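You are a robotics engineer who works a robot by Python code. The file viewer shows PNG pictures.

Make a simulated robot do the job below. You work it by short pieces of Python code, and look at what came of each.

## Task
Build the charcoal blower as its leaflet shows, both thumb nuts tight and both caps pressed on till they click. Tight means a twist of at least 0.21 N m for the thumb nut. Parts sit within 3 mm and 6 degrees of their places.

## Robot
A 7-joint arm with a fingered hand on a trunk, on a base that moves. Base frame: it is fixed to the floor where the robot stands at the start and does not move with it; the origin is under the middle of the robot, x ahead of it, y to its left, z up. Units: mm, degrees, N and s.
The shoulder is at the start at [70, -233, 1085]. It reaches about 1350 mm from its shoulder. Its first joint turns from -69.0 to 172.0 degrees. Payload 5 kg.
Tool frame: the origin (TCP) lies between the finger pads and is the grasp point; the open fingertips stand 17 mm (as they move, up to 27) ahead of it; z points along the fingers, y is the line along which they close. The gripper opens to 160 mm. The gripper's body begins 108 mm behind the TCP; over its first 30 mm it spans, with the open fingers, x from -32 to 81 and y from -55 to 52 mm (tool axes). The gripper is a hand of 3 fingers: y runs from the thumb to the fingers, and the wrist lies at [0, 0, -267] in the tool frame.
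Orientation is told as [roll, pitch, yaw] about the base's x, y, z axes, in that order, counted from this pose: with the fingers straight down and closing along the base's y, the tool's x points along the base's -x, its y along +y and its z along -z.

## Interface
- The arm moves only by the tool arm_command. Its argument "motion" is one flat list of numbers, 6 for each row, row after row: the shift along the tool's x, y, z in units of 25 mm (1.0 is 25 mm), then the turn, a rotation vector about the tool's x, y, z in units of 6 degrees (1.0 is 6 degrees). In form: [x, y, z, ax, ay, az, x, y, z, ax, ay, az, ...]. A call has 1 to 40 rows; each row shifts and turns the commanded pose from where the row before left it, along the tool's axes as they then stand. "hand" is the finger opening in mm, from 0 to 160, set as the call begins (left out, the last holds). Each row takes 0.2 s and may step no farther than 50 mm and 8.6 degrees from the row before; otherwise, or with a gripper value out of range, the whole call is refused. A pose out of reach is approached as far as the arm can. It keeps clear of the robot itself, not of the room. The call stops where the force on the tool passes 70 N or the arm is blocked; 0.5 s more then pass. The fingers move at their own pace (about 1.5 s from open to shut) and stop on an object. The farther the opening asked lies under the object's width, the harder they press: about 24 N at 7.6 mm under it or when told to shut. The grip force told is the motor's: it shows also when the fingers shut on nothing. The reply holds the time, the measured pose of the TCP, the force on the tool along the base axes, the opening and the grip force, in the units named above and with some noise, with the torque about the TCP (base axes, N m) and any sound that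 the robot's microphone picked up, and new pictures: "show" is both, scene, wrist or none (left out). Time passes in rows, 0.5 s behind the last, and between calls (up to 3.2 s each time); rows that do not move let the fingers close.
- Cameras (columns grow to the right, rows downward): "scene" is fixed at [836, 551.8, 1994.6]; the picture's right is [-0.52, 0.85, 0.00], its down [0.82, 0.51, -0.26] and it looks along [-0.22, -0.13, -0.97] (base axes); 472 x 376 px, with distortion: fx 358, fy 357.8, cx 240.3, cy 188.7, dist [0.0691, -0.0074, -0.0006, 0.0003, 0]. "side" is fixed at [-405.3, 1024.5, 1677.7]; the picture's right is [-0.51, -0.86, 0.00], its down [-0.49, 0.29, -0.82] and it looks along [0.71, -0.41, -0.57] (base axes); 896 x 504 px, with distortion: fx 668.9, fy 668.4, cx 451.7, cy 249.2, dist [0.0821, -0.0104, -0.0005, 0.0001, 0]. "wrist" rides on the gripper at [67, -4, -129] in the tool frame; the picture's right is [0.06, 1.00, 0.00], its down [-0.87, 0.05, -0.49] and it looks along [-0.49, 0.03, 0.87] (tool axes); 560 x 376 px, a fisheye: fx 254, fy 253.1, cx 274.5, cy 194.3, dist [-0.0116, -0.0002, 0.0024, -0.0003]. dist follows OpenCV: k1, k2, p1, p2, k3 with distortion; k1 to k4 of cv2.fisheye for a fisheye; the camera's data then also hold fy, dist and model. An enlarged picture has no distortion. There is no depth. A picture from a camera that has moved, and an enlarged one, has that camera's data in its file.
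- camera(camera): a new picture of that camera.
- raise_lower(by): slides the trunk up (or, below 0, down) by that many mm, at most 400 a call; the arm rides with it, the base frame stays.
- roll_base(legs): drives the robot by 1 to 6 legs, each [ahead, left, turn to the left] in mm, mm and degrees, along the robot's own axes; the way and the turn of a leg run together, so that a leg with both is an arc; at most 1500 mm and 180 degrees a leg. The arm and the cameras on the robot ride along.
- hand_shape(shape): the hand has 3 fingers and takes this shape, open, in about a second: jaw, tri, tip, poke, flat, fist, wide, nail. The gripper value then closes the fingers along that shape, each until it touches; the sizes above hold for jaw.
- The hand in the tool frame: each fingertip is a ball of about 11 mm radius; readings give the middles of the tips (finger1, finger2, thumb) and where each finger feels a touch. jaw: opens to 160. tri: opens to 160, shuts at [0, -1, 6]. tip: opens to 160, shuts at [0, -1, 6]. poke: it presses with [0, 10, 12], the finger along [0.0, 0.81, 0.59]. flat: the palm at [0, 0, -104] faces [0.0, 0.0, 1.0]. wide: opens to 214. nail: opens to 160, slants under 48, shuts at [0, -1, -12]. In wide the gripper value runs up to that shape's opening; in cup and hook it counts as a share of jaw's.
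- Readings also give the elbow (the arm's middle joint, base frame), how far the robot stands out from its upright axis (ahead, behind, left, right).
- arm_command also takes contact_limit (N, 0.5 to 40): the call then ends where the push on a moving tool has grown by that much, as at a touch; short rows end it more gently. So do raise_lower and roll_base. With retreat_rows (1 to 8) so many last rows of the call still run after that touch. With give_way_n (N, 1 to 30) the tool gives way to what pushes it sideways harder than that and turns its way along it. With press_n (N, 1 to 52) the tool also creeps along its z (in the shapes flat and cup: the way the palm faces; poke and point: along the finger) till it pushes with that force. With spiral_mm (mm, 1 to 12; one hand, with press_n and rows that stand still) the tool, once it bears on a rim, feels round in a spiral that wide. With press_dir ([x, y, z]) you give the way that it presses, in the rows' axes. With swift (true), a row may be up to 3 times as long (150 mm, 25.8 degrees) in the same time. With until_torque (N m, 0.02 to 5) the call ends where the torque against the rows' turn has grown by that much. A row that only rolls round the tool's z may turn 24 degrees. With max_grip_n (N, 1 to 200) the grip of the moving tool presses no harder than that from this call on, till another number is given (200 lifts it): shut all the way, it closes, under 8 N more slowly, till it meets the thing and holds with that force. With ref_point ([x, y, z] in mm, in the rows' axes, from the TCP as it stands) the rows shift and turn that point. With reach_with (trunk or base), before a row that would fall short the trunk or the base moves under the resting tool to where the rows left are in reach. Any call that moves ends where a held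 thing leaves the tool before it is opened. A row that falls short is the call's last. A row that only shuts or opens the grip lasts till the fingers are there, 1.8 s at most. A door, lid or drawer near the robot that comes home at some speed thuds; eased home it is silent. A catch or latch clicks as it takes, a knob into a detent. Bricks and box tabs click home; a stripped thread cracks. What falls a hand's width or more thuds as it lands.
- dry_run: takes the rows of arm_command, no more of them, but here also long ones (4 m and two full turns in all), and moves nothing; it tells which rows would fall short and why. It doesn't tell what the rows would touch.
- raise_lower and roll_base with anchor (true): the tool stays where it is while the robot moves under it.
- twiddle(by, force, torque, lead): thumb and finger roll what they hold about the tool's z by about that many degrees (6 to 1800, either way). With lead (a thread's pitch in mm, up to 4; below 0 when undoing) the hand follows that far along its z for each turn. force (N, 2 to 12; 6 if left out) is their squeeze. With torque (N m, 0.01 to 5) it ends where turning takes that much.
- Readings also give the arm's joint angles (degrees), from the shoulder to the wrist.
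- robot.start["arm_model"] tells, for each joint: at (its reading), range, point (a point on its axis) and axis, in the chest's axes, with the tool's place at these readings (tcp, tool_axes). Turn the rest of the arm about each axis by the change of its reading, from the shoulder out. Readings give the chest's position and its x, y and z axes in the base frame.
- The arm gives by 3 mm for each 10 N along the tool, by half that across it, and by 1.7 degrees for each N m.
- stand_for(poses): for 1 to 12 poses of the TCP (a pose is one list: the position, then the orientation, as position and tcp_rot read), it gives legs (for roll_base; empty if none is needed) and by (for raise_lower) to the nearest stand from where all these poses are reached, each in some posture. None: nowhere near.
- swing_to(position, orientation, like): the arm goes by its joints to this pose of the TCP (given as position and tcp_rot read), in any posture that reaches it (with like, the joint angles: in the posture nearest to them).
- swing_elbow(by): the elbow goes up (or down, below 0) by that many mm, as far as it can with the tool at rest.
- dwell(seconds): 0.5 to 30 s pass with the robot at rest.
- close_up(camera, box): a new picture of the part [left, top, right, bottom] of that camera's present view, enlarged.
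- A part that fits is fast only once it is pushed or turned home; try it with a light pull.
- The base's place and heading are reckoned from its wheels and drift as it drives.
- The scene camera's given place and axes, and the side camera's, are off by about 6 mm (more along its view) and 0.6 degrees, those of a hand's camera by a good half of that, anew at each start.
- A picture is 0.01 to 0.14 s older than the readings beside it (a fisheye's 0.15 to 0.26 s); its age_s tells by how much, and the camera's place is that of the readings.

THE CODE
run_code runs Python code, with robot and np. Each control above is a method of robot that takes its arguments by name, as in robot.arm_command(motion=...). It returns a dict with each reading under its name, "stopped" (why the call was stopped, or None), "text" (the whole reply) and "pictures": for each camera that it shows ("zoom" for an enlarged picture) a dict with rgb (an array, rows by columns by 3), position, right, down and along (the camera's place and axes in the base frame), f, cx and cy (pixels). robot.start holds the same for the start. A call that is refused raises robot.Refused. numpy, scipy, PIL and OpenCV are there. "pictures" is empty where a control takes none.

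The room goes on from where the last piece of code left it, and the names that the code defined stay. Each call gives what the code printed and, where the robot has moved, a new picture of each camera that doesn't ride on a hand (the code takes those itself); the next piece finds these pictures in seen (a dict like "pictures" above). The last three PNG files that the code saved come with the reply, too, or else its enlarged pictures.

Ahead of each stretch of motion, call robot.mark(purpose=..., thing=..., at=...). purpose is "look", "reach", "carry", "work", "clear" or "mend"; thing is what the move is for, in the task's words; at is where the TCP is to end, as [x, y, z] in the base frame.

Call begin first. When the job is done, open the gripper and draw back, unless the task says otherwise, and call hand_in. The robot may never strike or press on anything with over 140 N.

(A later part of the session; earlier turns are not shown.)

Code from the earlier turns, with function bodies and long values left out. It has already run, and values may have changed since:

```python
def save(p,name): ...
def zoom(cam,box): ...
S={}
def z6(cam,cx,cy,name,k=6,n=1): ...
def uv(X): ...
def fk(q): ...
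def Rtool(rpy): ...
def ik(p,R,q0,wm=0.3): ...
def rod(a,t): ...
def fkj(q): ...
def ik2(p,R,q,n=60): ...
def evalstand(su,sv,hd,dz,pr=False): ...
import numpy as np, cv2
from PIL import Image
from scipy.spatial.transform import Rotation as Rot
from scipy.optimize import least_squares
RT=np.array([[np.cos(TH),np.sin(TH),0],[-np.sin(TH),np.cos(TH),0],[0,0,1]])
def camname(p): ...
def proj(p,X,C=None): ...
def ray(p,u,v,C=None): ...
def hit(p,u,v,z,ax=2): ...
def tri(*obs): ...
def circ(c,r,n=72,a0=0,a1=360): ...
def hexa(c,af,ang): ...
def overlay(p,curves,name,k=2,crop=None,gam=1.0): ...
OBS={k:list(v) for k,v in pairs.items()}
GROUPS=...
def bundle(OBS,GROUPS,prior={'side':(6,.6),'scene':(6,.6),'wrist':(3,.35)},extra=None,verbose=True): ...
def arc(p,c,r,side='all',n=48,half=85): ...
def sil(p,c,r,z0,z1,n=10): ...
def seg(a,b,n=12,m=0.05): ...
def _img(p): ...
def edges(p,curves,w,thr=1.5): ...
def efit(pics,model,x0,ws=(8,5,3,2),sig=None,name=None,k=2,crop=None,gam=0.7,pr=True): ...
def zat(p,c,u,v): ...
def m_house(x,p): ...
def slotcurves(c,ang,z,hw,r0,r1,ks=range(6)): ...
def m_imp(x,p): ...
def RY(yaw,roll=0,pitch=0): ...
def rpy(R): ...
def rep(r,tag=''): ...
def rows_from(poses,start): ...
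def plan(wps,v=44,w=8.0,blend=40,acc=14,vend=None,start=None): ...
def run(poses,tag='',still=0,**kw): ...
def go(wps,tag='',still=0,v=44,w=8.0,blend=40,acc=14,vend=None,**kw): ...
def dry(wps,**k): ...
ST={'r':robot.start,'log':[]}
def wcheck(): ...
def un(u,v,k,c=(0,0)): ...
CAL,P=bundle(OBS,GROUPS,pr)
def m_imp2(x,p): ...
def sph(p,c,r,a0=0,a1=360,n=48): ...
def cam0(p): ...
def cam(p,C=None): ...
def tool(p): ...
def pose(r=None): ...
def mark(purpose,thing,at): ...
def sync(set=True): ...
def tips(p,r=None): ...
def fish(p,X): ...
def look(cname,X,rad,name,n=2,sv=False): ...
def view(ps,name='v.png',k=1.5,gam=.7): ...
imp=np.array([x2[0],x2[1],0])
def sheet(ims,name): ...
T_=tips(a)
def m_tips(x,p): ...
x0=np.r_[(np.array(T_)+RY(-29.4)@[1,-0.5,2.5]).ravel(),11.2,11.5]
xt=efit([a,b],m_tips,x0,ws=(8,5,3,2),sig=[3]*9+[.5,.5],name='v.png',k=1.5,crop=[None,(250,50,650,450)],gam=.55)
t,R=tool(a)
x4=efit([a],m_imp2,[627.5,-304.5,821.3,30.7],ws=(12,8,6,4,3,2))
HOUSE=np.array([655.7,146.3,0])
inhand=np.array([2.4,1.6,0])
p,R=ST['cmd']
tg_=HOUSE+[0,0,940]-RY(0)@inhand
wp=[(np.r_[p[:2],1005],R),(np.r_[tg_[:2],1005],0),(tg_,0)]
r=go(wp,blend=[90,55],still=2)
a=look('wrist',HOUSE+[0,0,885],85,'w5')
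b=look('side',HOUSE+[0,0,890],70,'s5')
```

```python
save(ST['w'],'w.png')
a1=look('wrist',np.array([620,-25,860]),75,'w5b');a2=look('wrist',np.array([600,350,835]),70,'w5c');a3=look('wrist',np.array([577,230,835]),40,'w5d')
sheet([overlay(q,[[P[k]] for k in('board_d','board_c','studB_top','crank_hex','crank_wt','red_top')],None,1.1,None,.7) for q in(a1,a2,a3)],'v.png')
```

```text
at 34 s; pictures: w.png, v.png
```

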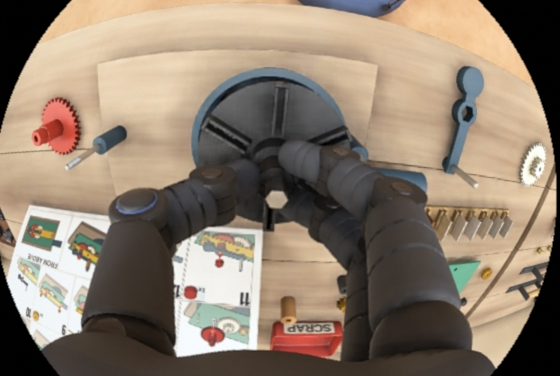

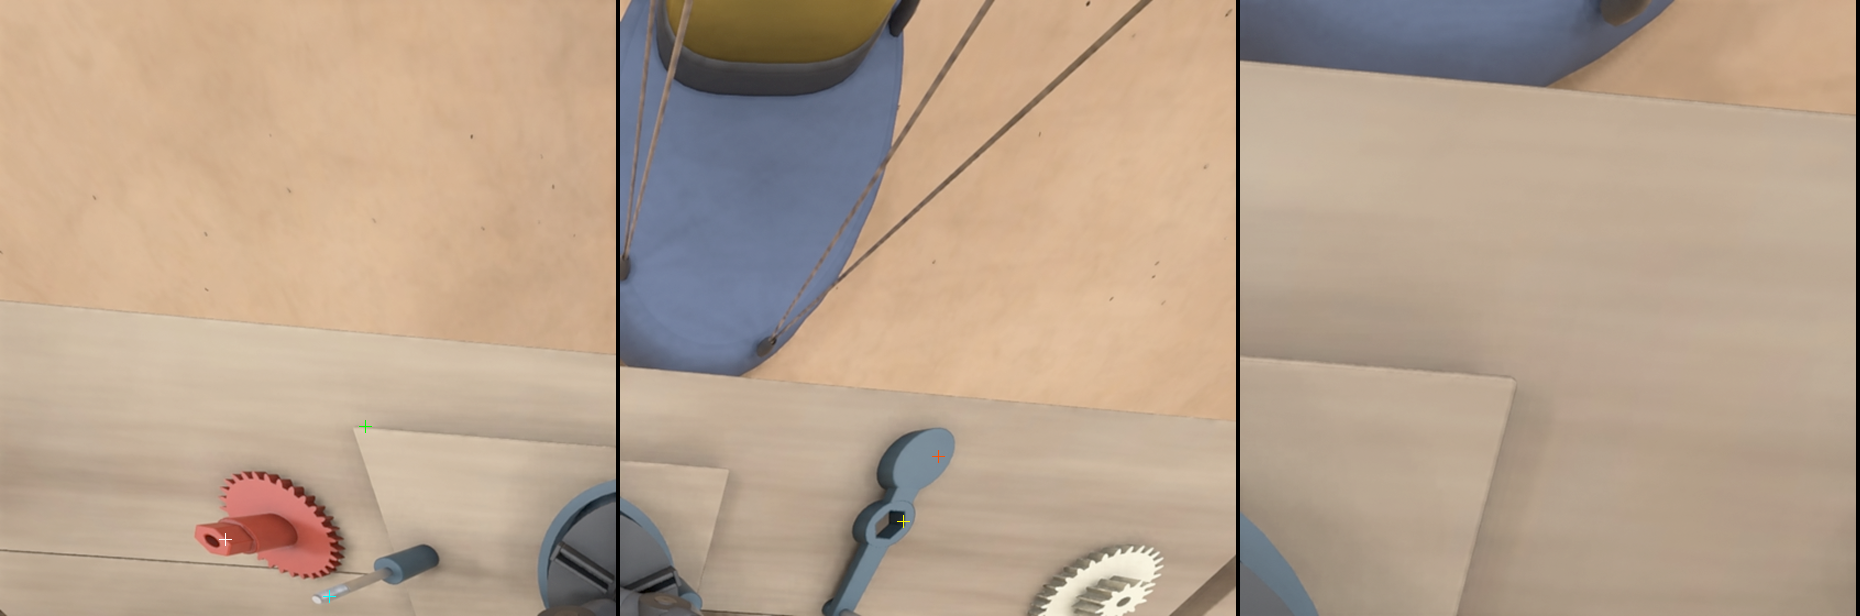

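```python
def wz(c,h,name,n=1):
    box=[float(max(0,c[0]-h)),float(max(0,c[1]-h)),float(min(560,c[0]+h)),float(min(376,c[1]+h))]
    qs=[zoom('wrist',box) for i in range(n)];q=dict(qs[0]);q['rgb']=np.mean([a['rgb'] for a in qs],0).round().astype(np.uint8);q['r']=ST['r'];S[name]=q;return q
def grid(ims,name,nc=3):
    rows=[]
    H=max(i.shape[0] for i in ims);W=max(i.shape[1] for i in ims)
    ims=[np.pad(i,((0,H-i.shape[0]),(0,W-i.shape[1]),(0,0))) for i in ims];ims+=[ims[0]*0]*(-len(ims)%nc)
    im=np.concatenate([np.concatenate(ims[i:i+nc],1) for i in range(0,len(ims),nc)],0);print('cell',W,H)
    s=min(1,1950/im.shape[1],1950/im.shape[0])
    if s<1: im=cv2.resize(im,None,fx=s,fy=s,interpolation=cv2.INTER_AREA);print('scaled',s)
    Image.fromarray(im).save(name)
L=[wz(c,h,n) for c,h,n in[((98,66),14,'w5_bd'),((42,136),16,'w5_red'),((72,165),14,'w5_sB'),((467,100),30,'w5_cr'),((474,184),14,'w5_cp'),((376,66),14,'w5_be')]]
grid([overlay(q,[],None,1,None,.7) for q in L],'v.png')
sheet([overlay(S['w3'],[],None,1.6,None,.55),overlay(S['w2_imp'],[],None,1.6,None,.55)],'o1.png')
```

```text
cell 560 560
at 34 s; pictures: v.png, o1.png
```

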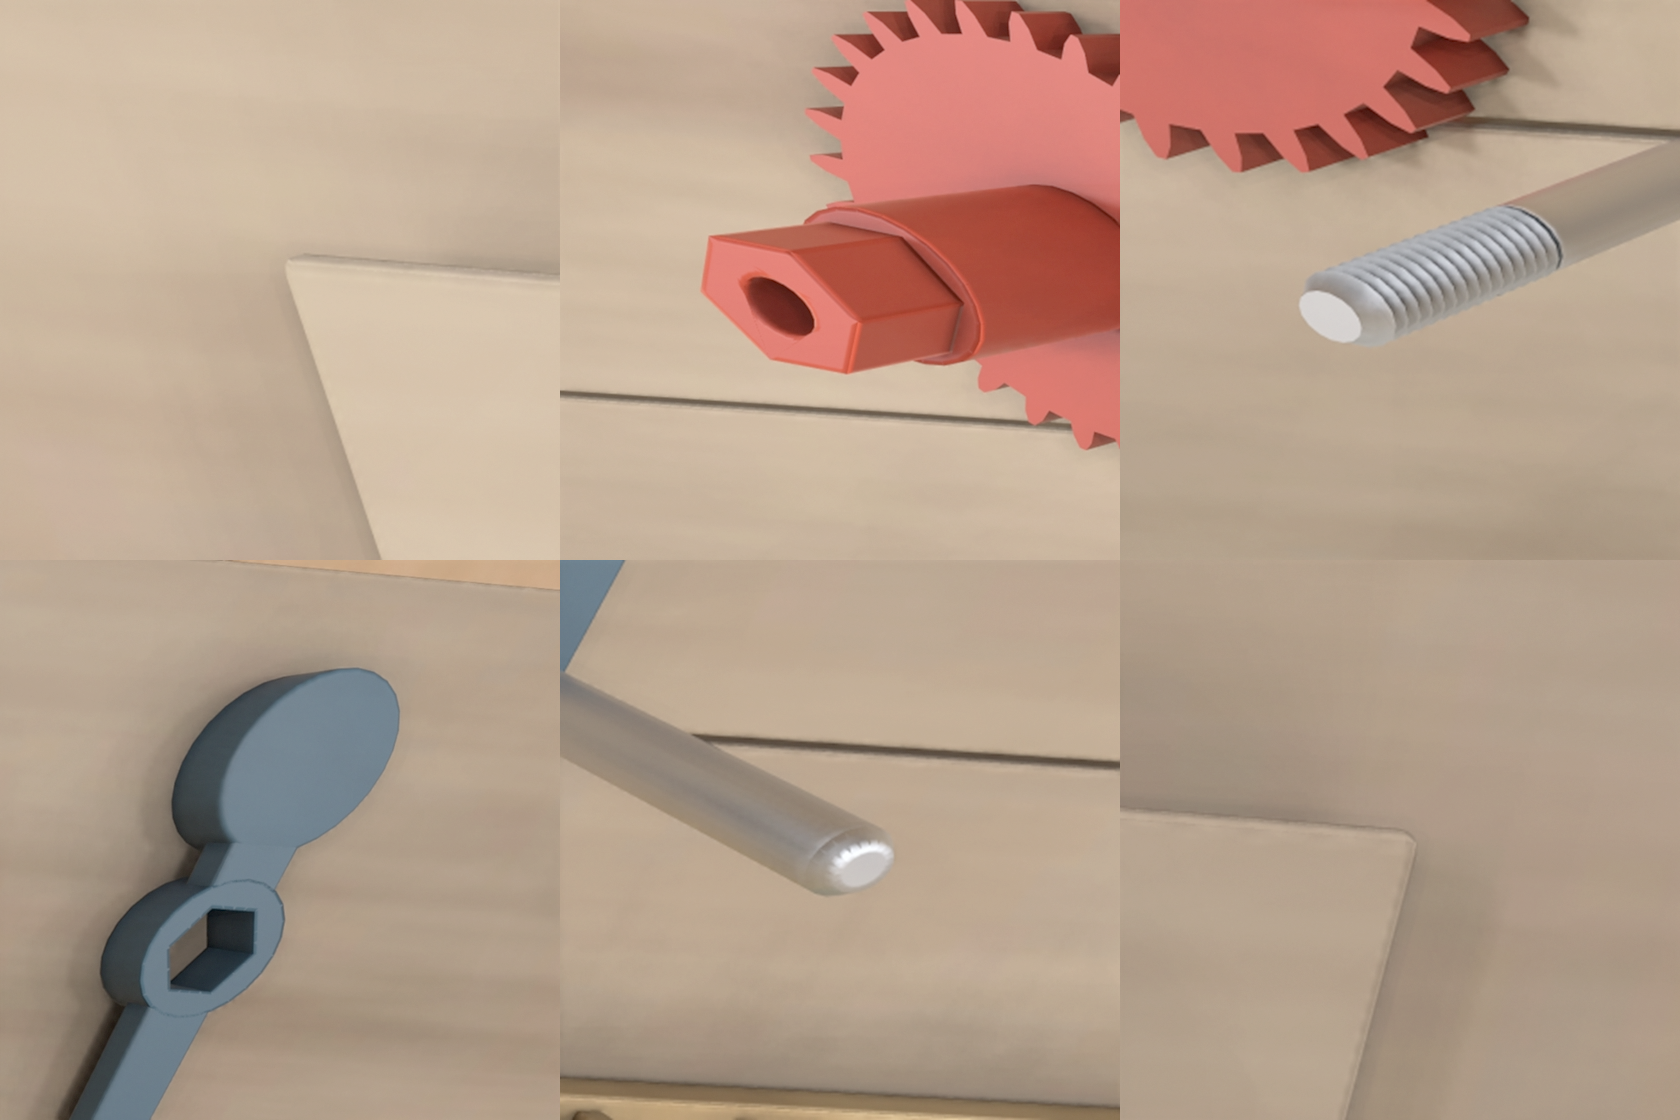

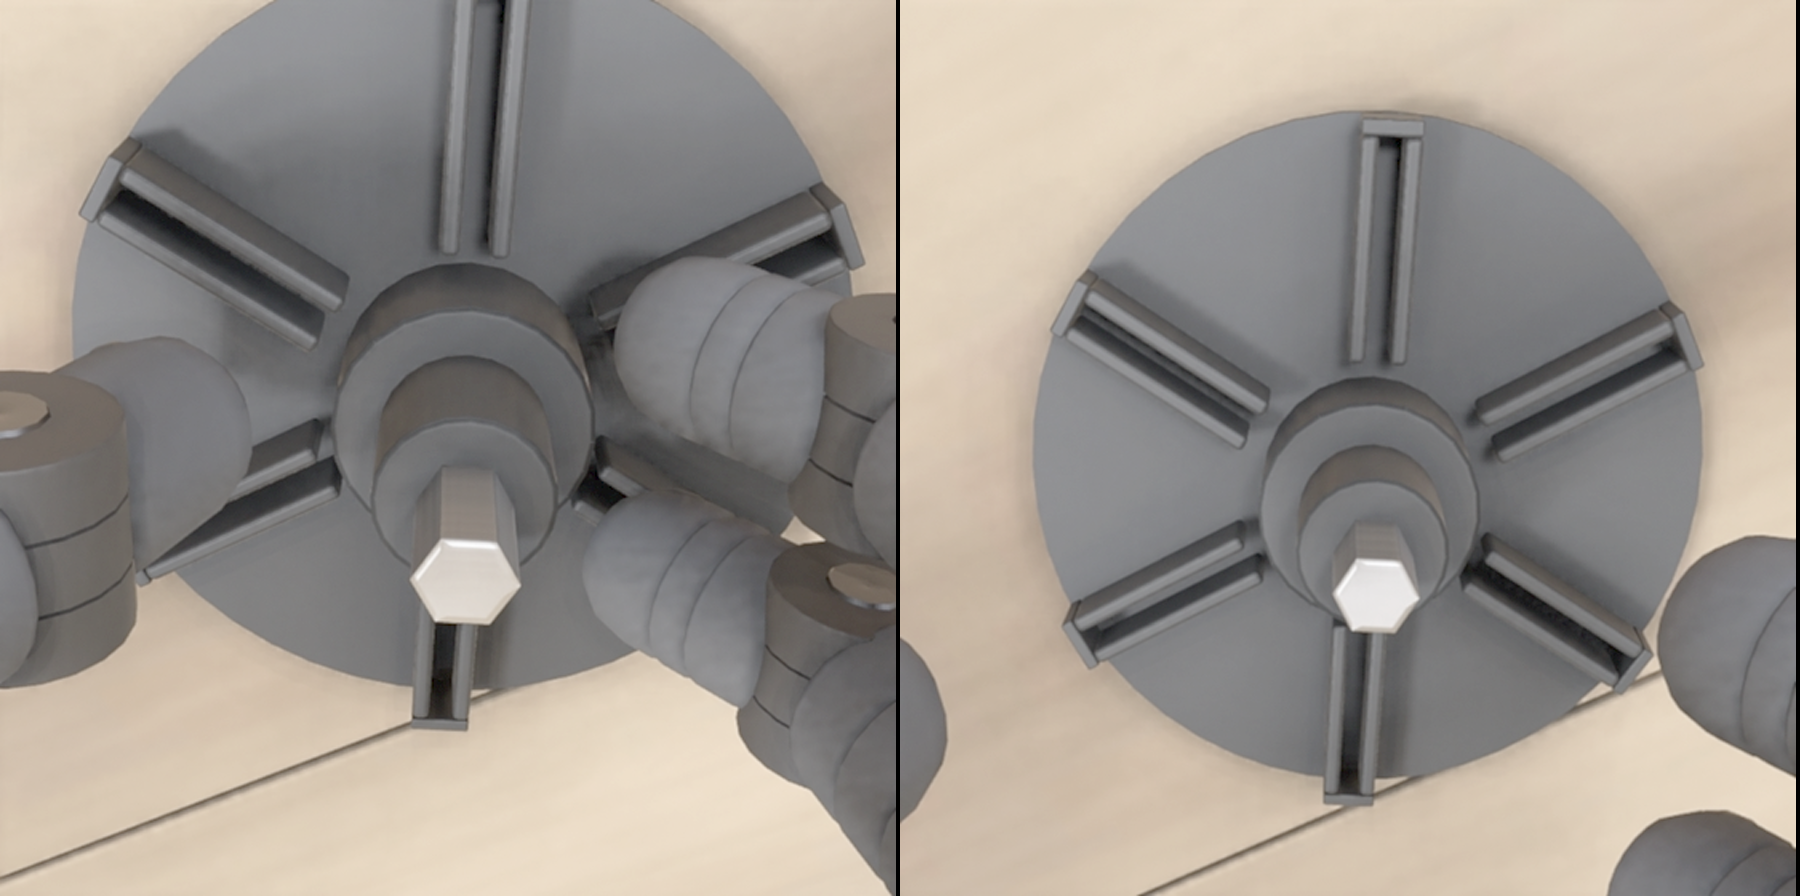

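```python
OBS['red_top'].append(('w5_red',779-560,305));OBS['studB_top'].append(('w5_sB',1330-1120,316))
OBS['crank_wt'].append(('w5_cr',309,759-560));OBS['crank_hex'].append(('w5_cr',212,949-560));OBS['crankpin'].append(('w5_cp',861-560,869-560))
OBS['board_d']=OBS['board_d'][:2]+[('w5_bd',287,260)]
OBS['board_e']=[('w5_be',1413-1120,834-560),('c_house',355,114.5)];GROUPS[4]=['board_c','board_d','board_e']
OBS['imp_top']+=[('w3',*un(466,581,1.6)),('w2_imp',*un(1376-900,595,1.6))]
A2=[(1634,669),(1682,337),(1392,126),(1074,303),(1080,643),(1348,799)]
for k in range(6): OBS['sl%d'%k].append(('w2_imp',*un(A2[k][0]-900,A2[k][1],1.6)))
OBS['sl1'].append(('w3',*un(838,226,1.6)));OBS['sl3'].append(('w3',*un(110,180,1.6)));OBS['sl5'].append(('w3',*un(440,724,1.6)))
OBS['red_top'].append(('w2_red',264,339))
def cam(p,C=None):
    C=C or CAL;nm=camname(p);c=C[nm];pos,R=cam0(p)
    pos,R=pos+R@c[:3],R@Rot.from_rotvec(np.radians(c[3:6])).as_matrix()
    if nm!='wrist' or p.get('pre'):
        o=C['odo'];Q=Rot.from_rotvec([0,0,np.radians(o[2])]).as_matrix();c0=np.array([650,0,0.])
        pos,R=Q@(pos-c0)+c0+[o[0],o[1],0],Q@R
    return pos,R
CAL['odo']=np.zeros(3)
TIPOBS=[]
t,R=tool(S['w3']);u_,v_=proj(S['w3'],xt[6:9])[0];TIPOBS.append(('w3',u_,v_,t+R@[0,-33.1,5.0]))
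for i,x_ in((0,15.2),(1,-15.2)):
    u_,v_=proj(S['w3'],xt[3*i:3*i+3])[0];TIPOBS.append(('w3',u_,v_,t+R@[x_,31,5.8]))
u_,v_=proj(S['s3'],xt[6:9])[0];TIPOBS.append(('s3',u_,v_,t+R@[0,-33.1,5.0]))
def bundle(OBS,GROUPS,prior,perpose=(0.4,0.06),verbose=True):
    keys=[k for k in OBS if len(OBS[k])>1];X0=np.array([tri(*[(S[n],u,v) for n,u,v in OBS[k]])[0] for k in keys])
    cams=['side','scene','wrist'];names=sorted({o[0] for k in keys for o in OBS[k]}|{o[0] for o in TIPOBS})
    pid={n:n.split('_')[0] for n in names if camname(S[n])=='wrist'};pk=sorted(set(pid.values()));n0=21+6*len(pk)
    def f(x,full=False):
        C={c:x[6*i:6*i+6] for i,c in enumerate(cams)};C['odo']=x[18:21];PP=dict(zip(pk,x[21:n0].reshape(-1,6)))
        X=dict(zip(keys,x[n0:].reshape(-1,3)));r=[];cc={};D={}
        for n in names:
            C2=C if n not in pid else {**C,'wrist':C['wrist']+PP[pid[n]]};cc[n]=cam(S[n],C2)
        def res(n,u,v,Xk):
            p=S[n];pos,R=cc[n];Y=(Xk-pos)@R;d=np.array([(u-p['cx'])/p['f'],(v-p['cy'])/p['f'],1]);d/=np.linalg.norm(d)
            e=Y-d*(Y@d);return e
        for k in keys:
            D[k]=[]
            for n,u,v in OBS[k]:
                e=res(n,u,v,X[k]);sg={'wrist':.2,'side':.3,'scene':.55}[camname(S[n])]*(2.5 if k.startswith('board') else 1)
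                r+=list(e/sg);D[k].append((n,round(float(np.linalg.norm(e)),1)))
        for n,u,v,Xk in TIPOBS:
            if n in pid: p=S[n];pos,R=cam(p,C);Y=(Xk-pos)@R;d=np.array([(u-p['cx'])/p['f'],(v-p['cy'])/p['f'],1]);d/=np.linalg.norm(d);e=Y-d*(Y@d)
            else: e=res(n,u,v,Xk)
            r+=list(e/.6);D.setdefault('tips',[]).append(e.round(1))
        for g in GROUPS:
            z=np.array([X[k][2] for k in g if k in X]);r+=list((z-z.mean())/0.25)
        for c in cams: r+=list(C[c][:3]/prior[c][0])+list(C[c][3:]/prior[c][1])
        r+=list(C['odo']/[6,6,.7])
        for k in pk: r+=list(PP[k][:3]/perpose[0])+list(PP[k][3:]/perpose[1])
        return (C,X,D,PP) if full else np.array(r)
    s=least_squares(f,np.r_[np.concatenate([CAL[c] for c in cams]),CAL['odo'],np.zeros(6*len(pk)),X0.ravel()],loss='soft_l1',f_scale=2.5)
    C,X,D,PP=f(s.x,True)
    print('cost',s.cost,{c:C[c].round(2) for c in C});print({k:PP[k].round(2) for k in PP});print(D['tips'])
    if verbose:
        for k in keys: print(k,X[k].round(1),D[k])
    return C,X
pr={'side':(np.array([6,6,15]),.6),'scene':(np.array([6,6,15]),.6),'wrist':(4,.6)}
CAL,P2=bundle(OBS,GROUPS,pr)
```

```text
cost 75.0463826797468 {'side': array([-0.64, -8.59, 10.36, -0.51, -0.17,  0.4 ]), 'scene': array([-6.45, -1.49, -8.06, -0.23, -0.2 , -0.22]), 'wrist': array([ 3.27,  0.89,  0.67, -0.16, -0.13, -0.3 ]), 'odo': array([-0.22,  0.75, -0.01])}
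{'w0': array([ 0.18, -0.51, -0.02,  0.05,  0.  , -0.04]), 'w1': array([-0.11,  0.25,  0.39, -0.03, -0.03,  0.  ]), 'w2': array([ 0.23,  0.09, -0.44, -0.02,  0.03, -0.01]), 'w3': array([-0.81, -0.04, -0.11,  0.02, -0.04,  0.01]), 'w5': array([ 0.25, -0.15,  0.26,  0.  ,  0.03,  0.03])}
[array([-0.3,  0.2, -0.1]), array([ 0.5,  0.2, -0.1]), array([ 0.1,  0.3, -0. ]), array([ 0.9,  0.7, -0.1])]
studA_top [659.4 214.6 929.6] [('s_house', 0.1), ('c_house', 0.3)]
pin_top [659.7 141.2 867.1] [('s_house', 0.1), ('c_house', 0.2)]
studB_top [659.9 -18.  929.5] [('s_imp', 0.3), ('c_house', 0.2), ('w5_sB', 0.1)]
red_top [ 650.3 -134.1  870.8] [('s_imp', 0.2), ('c_imp', 0.2), ('w0_a', 0.2), ('w1_red', 0.1), ('w5_red', 0.0), ('w2_red', 0.3)]
imp_top [ 629.3 -305.   878.3] [('s_imp', 0.6), ('c_imp', 0.4), ('w0_b', 0.1), ('w1_imp', 0.1), ('w3', 0.3), ('w2_imp', 0.1)]
crankpin [674.  362.2 883.8] [('s_crank', 0.3), ('c_rack', 0.2), ('w5_cp', 0.1)]
crank_hex [606.2 362.2 834.7] [('s_crank', 0.1), ('c_rack', 0.3), ('w5_cr', 0.0)]
crank_wt [566.9 361.9 834.6] [('s_crank', 0.3), ('c_rack', 0.4), ('w5_cr', 0.2)]
white_top [647.  566.1 843.8] [('s_gear', 0.1), ('c_rack', 0.3)]
nut1 [886.1 593.5 836.3] [('s_gear', 0.1), ('c_deck', 0.3)]
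blackcap [977.  585.9 835.5] [('s_deck', 0.1), ('c_deck', 0.2)]
deck_h1 [1085.2  468.5  837.2] [('s_deck', 0.2), ('c_deck', 0.4)]
deck_h2 [852.1 468.2 837.2] [('s_deck', 0.2), ('c_deck', 0.5)]
deck_p1 [958.8 468.1 870.7] [('s_deck', 0.0), ('c_deck', 0.0)]
deck_p2 [906.7 467.8 909.1] [('s_deck', 0.0), ('c_deck', 0.1)]
deck_c1 [1096.7  531.9  837.1] [('s_deck', 0.1), ('c_deck', 0.2)]
deck_c2 [1096.8  405.2  837. ] [('s_deck', 0.2), ('c_deck', 0.5)]
deck_c3 [840.  405.2 836.9] [('s_deck', 0.3), ('c_deck', 0.7)]
br_mid [958.7 354.  839.9] [('s_small', 0.1), ('c_small', 0.2)]
br_big [906.2 354.1 839.9] [('s_small', 0.2), ('c_small', 0.6)]
pinion [933.  284.1 839.4] [('s_small', 0.2), ('c_small', 0.7)]
spacer1 [873.8 261.4 845.9] [('s_small', 0.1), ('c_small', 0.2)]
spacer2 [1047.4  128.7  845.9] [('s_small', 0.1), ('c_small', 0.2)]
grip [930.2 184.9 860.9] [('s_small', 0.0), ('c_small', 0.2)]
redcap [789.4 227.7 834.8] [('s_small', 0.0), ('c_small', 0.2)]
board_c [739.1 -42.4 839.5] [('w0_a', 0.1), ('c_house', 1.8), ('s_imp', 0.8), ('w1_red', 0.3)]
board_d [580.8 -41.9 839.5] [('c_house', 1.4), ('s_imp', 0.3), ('w5_bd', 0.2)]
sl0 [ 675.  -277.8  835.1] [('w1_imp', 0.3), ('w0_b', 0.3), ('s_imp', 0.3), ('w2_imp', 0.3)]
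sl1 [ 627.8 -252.1  834.6] [('w1_imp', 0.1), ('w0_b', 0.8), ('s_imp', 0.8), ('w2_imp', 0.3), ('w3', 0.6)]
sl2 [ 582.7 -279.   835.1] [('w1_imp', 0.1), ('w0_b', 0.3), ('s_imp', 0.2), ('w2_imp', 0.3)]
sl3 [ 583.2 -331.8  834.7] [('w1_imp', 0.2), ('w0_b', 0.9), ('s_imp', 1.0), ('w2_imp', 0.2), ('w3', 0.6)]
sl4 [ 629.6 -358.7  835.1] [('w1_imp', 0.3), ('w0_b', 0.4), ('s_imp', 0.2), ('w2_imp', 0.2)]
sl5 [ 675.9 -331.5  834.9] [('w1_imp', 0.2), ('w0_b', 0.4), ('s_imp', 0.1), ('w2_imp', 0.1), ('w3', 0.4)]
board_e [580.7 235.7 839.5] [('w5_be', 0.2), ('c_house', 1.3)]
at 34 s; pictures: none, as the robot has not moved
```

```python
P.update(P2)
xh=efit([S['s_house'],S['c_house']],m_house,[659.7,141.2,880.8,63.6,57.6,845.6,11.8,841],ws=(5,3,2))
xi0=efit([S['s_imp'],S['w2_imp'],S['w3']],lambda x,p:[arc(p,(x[0],x[1],x[2]),x[3],'back' if camname(p)=='side' else 'all',96),arc(p,(x[0],x[1],x[4]),x[5]),arc(p,(x[0],x[1],x[6]),x[7],'front')],[629.3,-305,825,54.5,861.8,10.8,842.6,16.4],ws=(5,3,2))
def TR(x):  # u,v,z,yaw,tiltx,tilty
    return np.array(x[:3]),Rot.from_euler('xyz',[x[4],x[5],0],degrees=True).as_matrix()@Rot.from_euler('z',x[3],degrees=True).as_matrix()
def place(x,curves):
    t,R=TR(x);return [c@R.T+t for c in curves]
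def camaz(p,x):
    pos,_=cam(p);return np.degrees(np.arctan2(pos[1]-x[1],pos[0]-x[0]))-x[3]
def m_held(x,p):
    az=camaz(p,x)
    if camname(p)=='wrist':
        cs=[circ((0,0,0),xi0[3],60,az-100,az+70),circ((0,0,0),xi0[3],8,az+165,az+200)]+[seg(*hexa((0,0,878.3-xi0[2]),10,30)[i:i+2],4,.2) for i in range(6)]+slotcurves((0,0),0,10,4.0,24,50,[3,4])
    else:
        cs=[circ((0,0,-3),xi0[3],40,az-80,az+80),circ((0,0,0),xi0[3],12,az+95,az+135)]
    return place(x,cs)
a,b=S['w5'],S['s5'];t,R=tool(a);c=t+R@[0,3.4,36.7];print(c)
xa=efit([a,b],m_held,[*c,0,0,0],ws=(8,5,3,2),sig=[5,5,5,3,2,2])
def m_rim(x,p):
    az=camaz(p,[x[0],x[1],0,0]);return [circ(x[:3],xh[3],50,az-100,az+65),circ(x[:3],xh[4],20,az-30,az+15)]
xr=efit([a],m_rim,xh[:3],ws=(6,4,3,2),sig=[5,5,1])
print('in hand',(xa[:3]-t)@R)
sheet([overlay(a,m_held(xa,a)+m_rim(xr,a),None,1.5,None,.55),overlay(b,m_held(xa,b)+m_house(xh,b),None,2,(220,80,720,506),.55)],'v.png')
```

```text
fit [659.5  141.2  880.87  63.6   57.57 845.91  11.73 841.82] n 306 med 0.25 inl 0.98
fit [ 629.14 -305.53  824.06   54.8   861.08   10.37  842.03   16.5 ] n 345 med 0.37 inl 0.8
[658.97894597 146.59034089 905.14139053]
fit [659.22 145.91 905.42  -1.34  -1.83  -0.44] n 166 med 0.37 inl 0.87
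fit [659.85 141.7  880.93] n 63 med 0.22 inl 0.9
in hand [-0.24508291  2.71825568 36.42153931]
at 34 s; pictures: v.png
```

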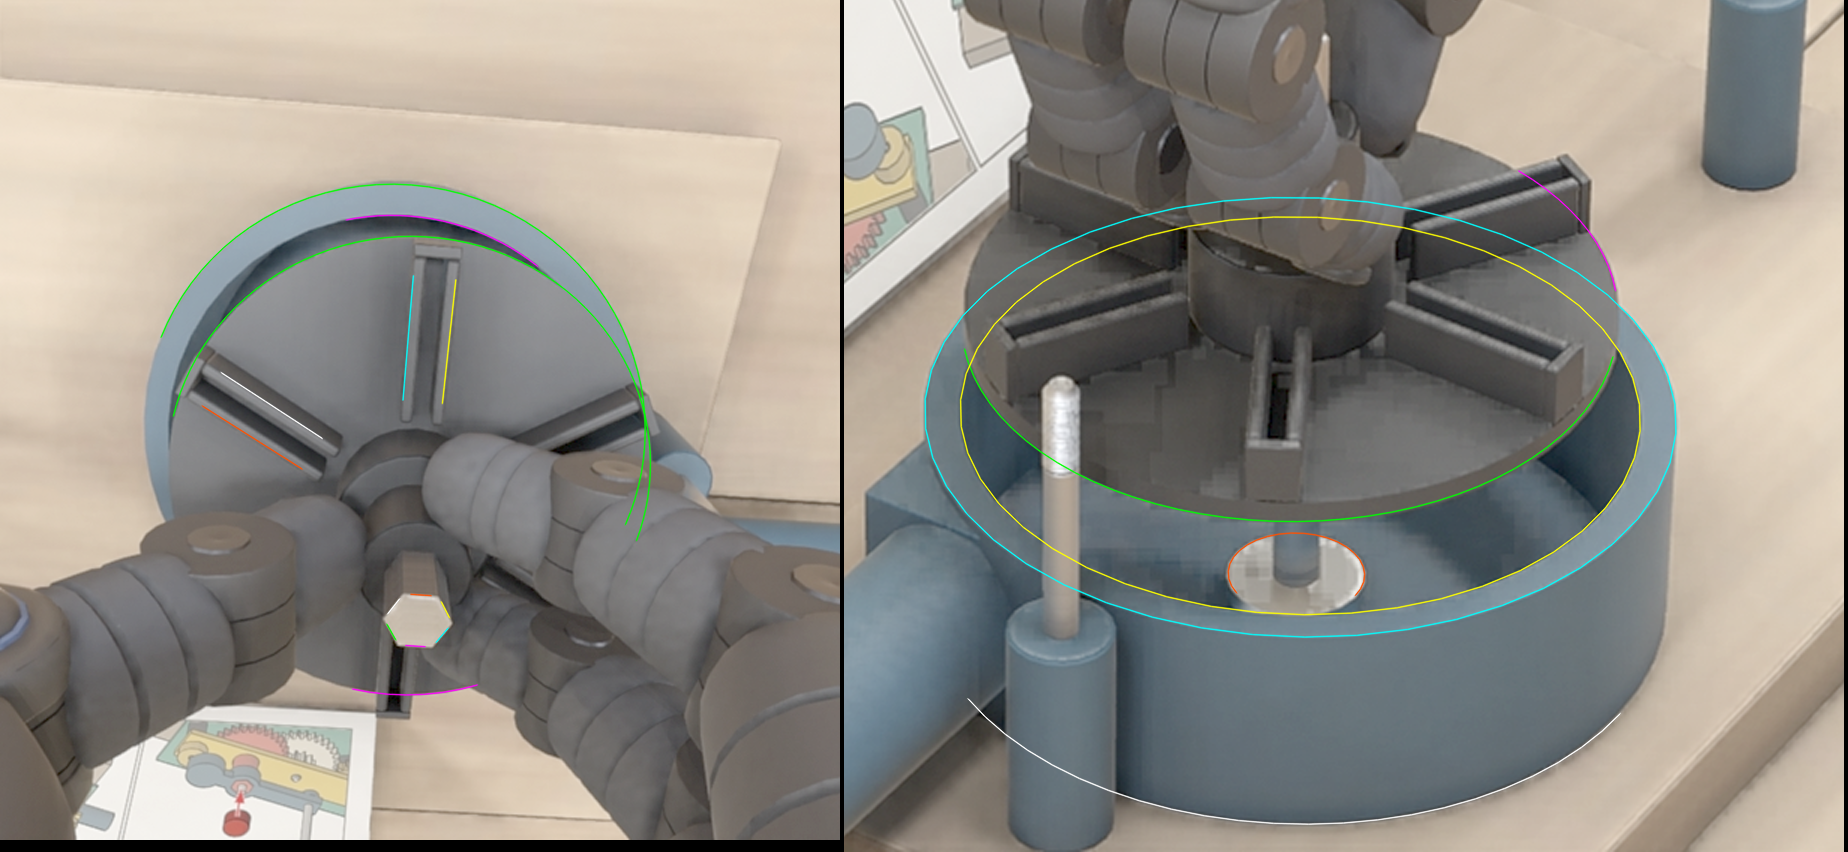

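```python
def toolfor(xnow,xgoal,tl=None):
    t,R=tl or ST['true'];a,A=TR(xnow);b,B=TR(xgoal);Q=B@A.T
    return b+Q@(t-a),Q@R
def follow(x,t0,t1):
    a,A=TR(x);Q=t1[1]@t0[1].T;b=t1[0]+Q@(a-t0[0]);B=Q@A;z=B[:,2]
    tx,ty=np.degrees(-np.arcsin(z[1])),np.degrees(np.arctan2(z[0],z[2]))
    Z=Rot.from_euler('xyz',[tx,ty,0],degrees=True).as_matrix().T@B
    return np.r_[b,np.degrees(np.arctan2(Z[1,0],Z[0,0])),tx,ty]
HOUSE=np.array([659.7,141.5,0]);t0=ST['true']
g1=toolfor(xa,[659.7,141.5,892,0,0,0]);g2=toolfor(xa,[659.7,141.5,874.5,0,0,0])
mark('carry','impeller',g2[0])
r=go([g1,g2],v=15,blend=6,still=2);sync()
a=look('wrist',HOUSE+[0,0,875],72,'w6');b=look('side',HOUSE+[0,0,880],70,'s6')
xa6=efit([a],m_held,follow(xa,t0,ST['true']),ws=(5,3,2),sig=[5,5,.3,3,2,2]);xr=efit([a],m_rim,xh[:3],ws=(6,4,3,2),sig=[5,5,1])
sheet([overlay(a,m_held(xa6,a)+m_rim(xr,a),None,1.5,None,.55),overlay(b,m_held(xa6,b)+m_house(xh,b)[:2],None,2,(220,80,720,506),.55)],'v.png')
```

```text
t 35.7 p [659.1 140.7 909.4] rpy [2.  0.3 1.3] F [-0.2  0.1 -0.8] T [ 0.   -0.01  0.01] w 11.6 g 15.5 stop None ['mean force: [0.17, -0.27, -1.13]', 'touch: [[7.3, 11.4, 6.7], [-9.5, 10.4, 5.8], [0.1, -7.8, 3.7]]', "joints allow a turn about the tool's z of: [100.0, -240.0]"]
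true [659.  139.1 910.2] [1.92 0.32 1.28] -cmd [-0.7  1.3 -0.6] -read [-0.1 -1.6  0.8]
fit [659.09 143.16 873.94  -0.03   0.38   0.02] n 114 med 0.24 inl 0.94
fit [659.51 143.02 880.23] n 69 med 0.23 inl 0.97
at 36 s; pictures: scene, side, v.png
```

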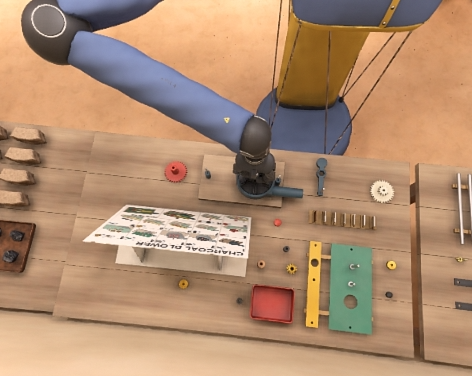

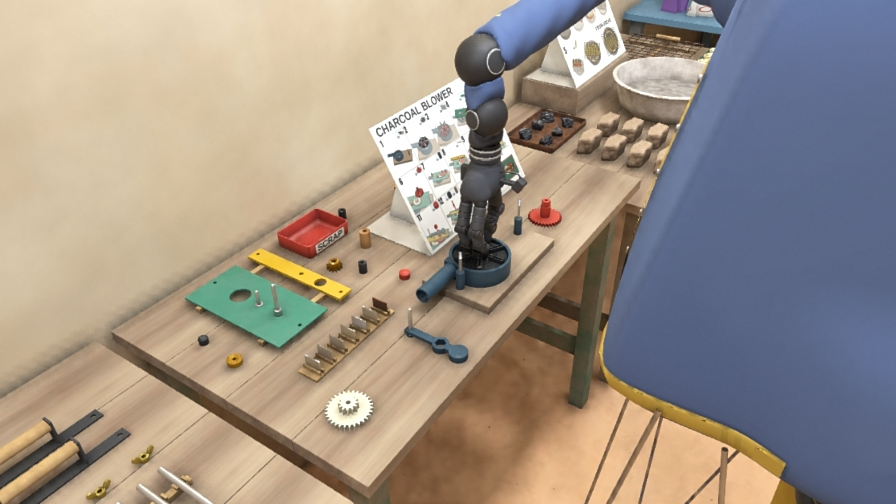

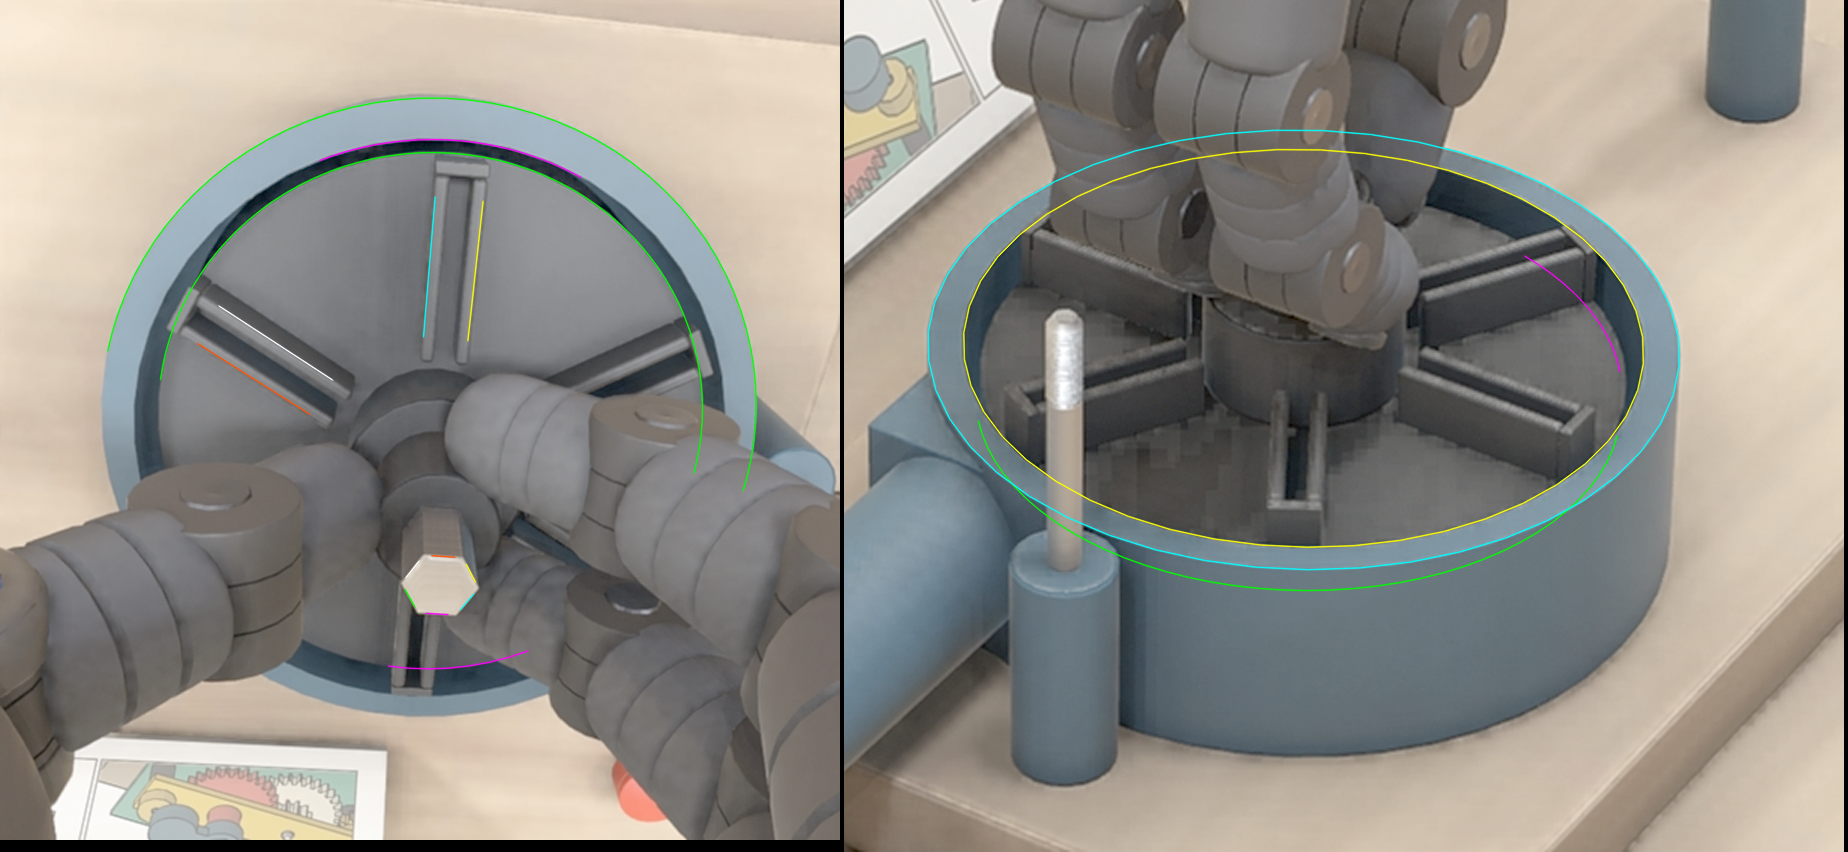

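```python
def line(d,step,R=None,first=None):
    p,Rc=ST['cmd'];d=np.array(d,float);n=max(1,int(np.ceil(np.linalg.norm(d)/step)));out=[]
    for i in range(1,n+1):
        o=d*i/n
        if first is not None: o=o+np.array(first,float)*min(1,i/1)
        out.append((p+o,Rc))
    return out
mark('carry','impeller',ST['cmd'][0]+[0.4,-0.15,-25.5])
r=run(line([0,0,-28],3,first=[0.4,-0.15,0]),contact_limit=5);print(r['text'][:300]);sync(False)
```

```text
t 38.5 p [659.6 140.5 886.6] rpy [1.9 0.4 1.2] F [ 0.5  0.6 -0.2] T [0.   0.   0.03] w 11.6 g 15.1 stop stopped in row 10: the force on the tool changed by as much as was asked; the commanded pose now lies on the row's line, as far along as the tool got ['touch: [[7.9, 10.9, 6.5], [-9.7, 10.0, 5.5], [0.7, -6.6, 4.3]]', "joints allow a turn about the tool's z of: [100.0, -240.0]", "stopped in row 10: the force on the tool changed by as much as was asked; the commanded pose now lies on the row's line, as far along as the tool got"]
t: 38.5
position: [533.7, 407.4, 886.6]
tcp_rot: [1.9, 0.4, 26.5]
contact_force: [0.2, 0.8, -0.2]
torque: [0.0, 0.0, 0.03]
grip_width: 11.6
grasp_force: 15.1
shape: tri
fingertips: [[15.5, 15.5, 6.3], [-15.0, 15.6, 5.4], [0.5, -15.9, 4.7]]
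touch: [[7.9, 10.9, 6.5], [-9.7, 10.0, 5.5], [0.7, -6.6, 4.3
true [660.6 139.4 885.9] [1.86 0.29 1.37] -cmd [ 1.  -1.  -0.7] -read [ 1.  -1.  -0.7]
at 38 s; pictures: scene, side
```

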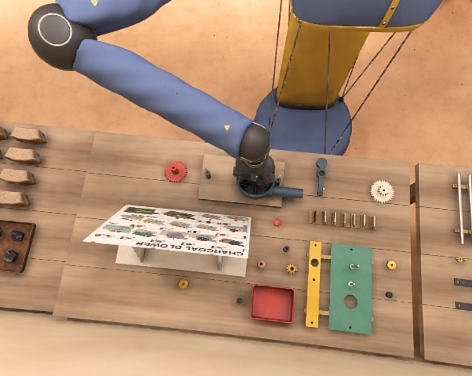

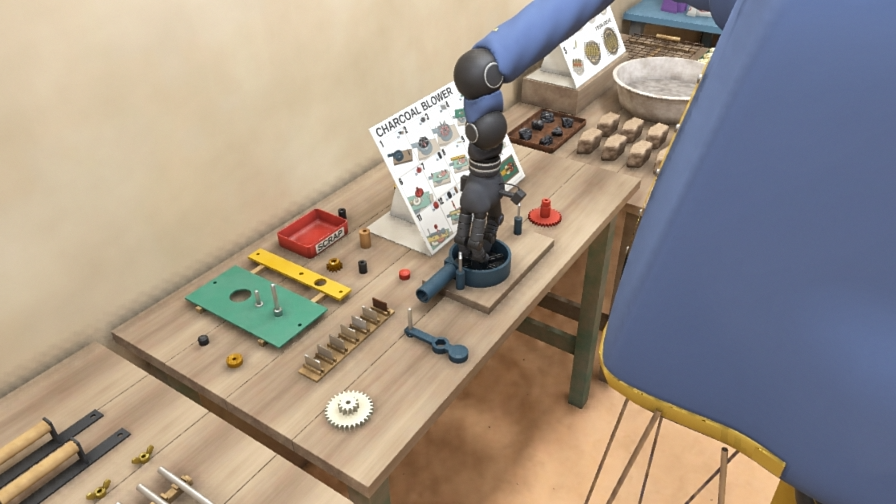

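```python
def run(poses,tag='',still=0,**kw):
    poses=list(poses)+[poses[-1] if len(poses) else ST['cmd']]*still
    while len(poses):
        ch,poses=poses[:40],poses[40:];c0=ST['cmd'];d0=c0[0]-pose()[0]
        r=robot.arm_command(motion=rows_from(ch,c0),**kw);rep(r,tag)
        if r['stopped'] or 'press_n' in kw or 'give_way_n' in kw:
            p,R=pose(r);p=p+d0
            if r['stopped'] and "on the row's line" in r['stopped']:
                L=np.concatenate([np.linspace(a[0],b[0],40) for a,b in zip([c0]+ch[:-1],ch)]);i=np.linalg.norm(L-p,axis=1).argmin();ST['cmd']=(L[i],ch[i//40][1])
            else: ST['cmd']=(p,R)
            break
        ST['cmd']=ch[-1]
    return r
_rep=rep
def rep(r,tag=''):
    ST['r']=r;p,R=pose(r);ST['log'].append(r)
    extra=[l for l in r['text'].split('\n') if not l.startswith(('joints allow','stopped in')) and l.split(':')[0] not in('t','position','tcp_rot','contact_force','torque','grip_width','grasp_force','shape','fingertips','joint angles','elbow','trunk travel left (down, up)','robot x, y, heading','stands out','chest position','chest axes')]
    print(tag,'t',r['t'],'p',p.round(1),'rpy',rpy(R).round(1),'F',(RT@r['contact_force']).round(1),'T',(RT@r['torque']).round(2),'w',r['grip_width'],'g',r['grasp_force'],'STOP '+r['stopped'] if r['stopped'] else '',extra)
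    return r
ST['cmd']=ST['true']
a=look('wrist',HOUSE+[0,0,865],75,'w7')
xr=efit([a],m_rim,xh[:3]+[1,1,0],ws=(8,6,4,3,2),sig=[5,5,1]);xa7=efit([a],m_held,[*xr[:2],849.5,0,0,0],ws=(5,3,2),sig=[5,5,3,3,2,2])
def vane(c,ang,L=36,H=28,T=3):
    a=np.radians(ang);d=np.array([np.cos(a),np.sin(a),0]);n=np.array([-d[1],d[0],0]);c=np.array(c,float)
    return lambda s,t,h:c+s*L/2*d+t*T/2*n-h*np.array([0,0,1])
def m_rack(x,p):
    u,v,z,dv,du,ang,L,T=x;out=[]
    for k in range(6):
        f=vane((u+du*k,v+dv*k,z),ang,L,28,T)
        out+=[seg(f(-1,1,0),f(1,1,0),8),seg(f(-1,-1,0),f(1,-1,0),8)]
        if camname(p)=='side': out+=[seg(f(1,1,1),f(1,1,14),5),seg(f(-1,-1,1),f(-1,-1,14),5)]
    return out
for pa,pb in[((520,62),(141,281)),((606,96),(144,234)),((178,352),(332,300)),((267,393),(334,252))]: print(tri((S['s_rack'],*pa),(S['c_rack'],*pb)))
view([a],'o1.png')
```

```text
fit [660.48 143.26 880.8 ] n 68 med 0.25 inl 0.99
fit [660.75 143.23 849.78  -0.16  -0.12  -0.18] n 115 med 0.24 inl 0.94
(array([778.18928285, 377.58355322, 852.37024027]), [(-7.5, 0.8), (-1.9, -2.3)])
(array([740.99468291, 378.14485775, 856.36767777]), [(-4.0, 0.5), (-1.0, -1.2)])
(array([777.70654974, 531.47900002, 851.67314882]), [(-6.7, 0.4), (-1.7, -1.8)])
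(array([740.01034285, 531.9004808 , 856.18216811]), [(-2.5, 0.2), (-0.6, -0.7)])
at 38 s; pictures: o1.png
```

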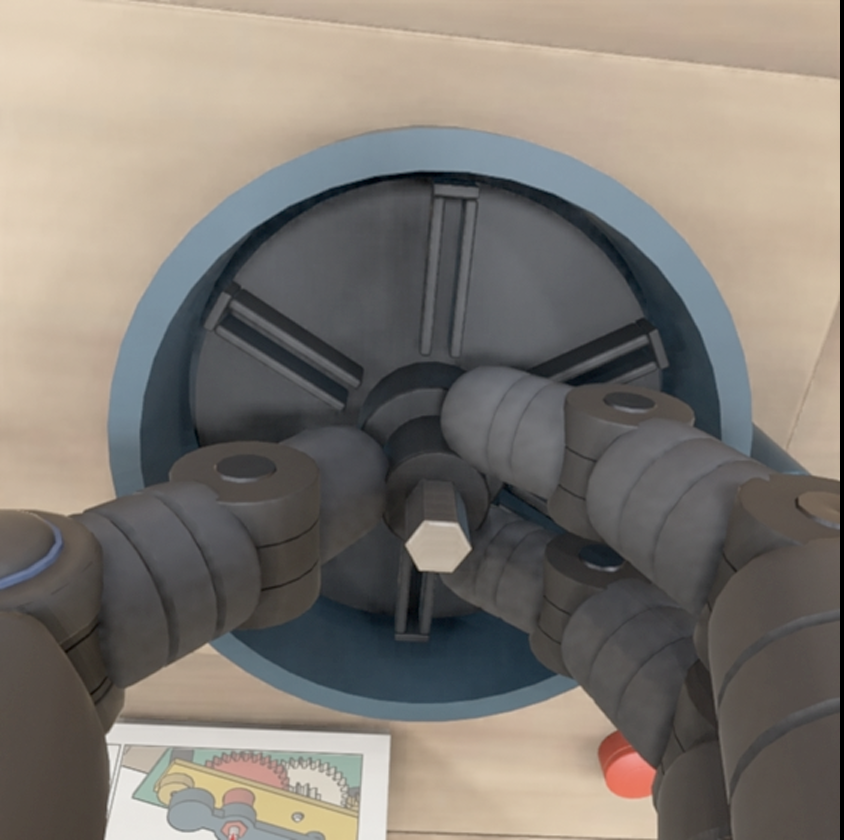

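```python
xv=efit([S['s_rack'],S['c_rack']],m_rack,[758,377,856.5,30.8,0,0,35,3],ws=(6,4,3,2),sig=[3,3,3,1,1,2,3,1])
sheet([overlay(S['s_rack'],m_rack(xv,S['s_rack']),None,2,(120,0,730,506),.8),overlay(S['c_rack'],m_rack(xv,S['c_rack']),None,2.3,(60,200,360,320),.8)],'o1.png')
c=np.array([xv[0]-xv[6]/2,xv[1]+5*xv[3]+xv[7]/2,0])
print([zat(S['s_rack'],c,*q) for q in[(265,396),(275,455),(276,470)]])
p,R=ST['cmd']
mark('clear','impeller',p+[0,0,75])
r=run([(p,R)]*2+plan([(p+[0,0,25],R),(p+[0,10,75],0)],v=35),hand=34)
```

```text
fit [758.86 376.83 853.71  30.91  -0.13   5.24  33.53   0.13] n 239 med 0.55 inl 0.67
[(853.3, 1.0), (829.4, 1.0), (823.4, 0.6)]
 t 41.4 p [659.8 149.4 960.5] rpy [0.  0.2 0.1] F [-0.5 -0.5  0.4] T [ 0.01  0.03 -0.01] w 34.8 g 0.1  []
at 41 s; pictures: scene, side, o1.png
```

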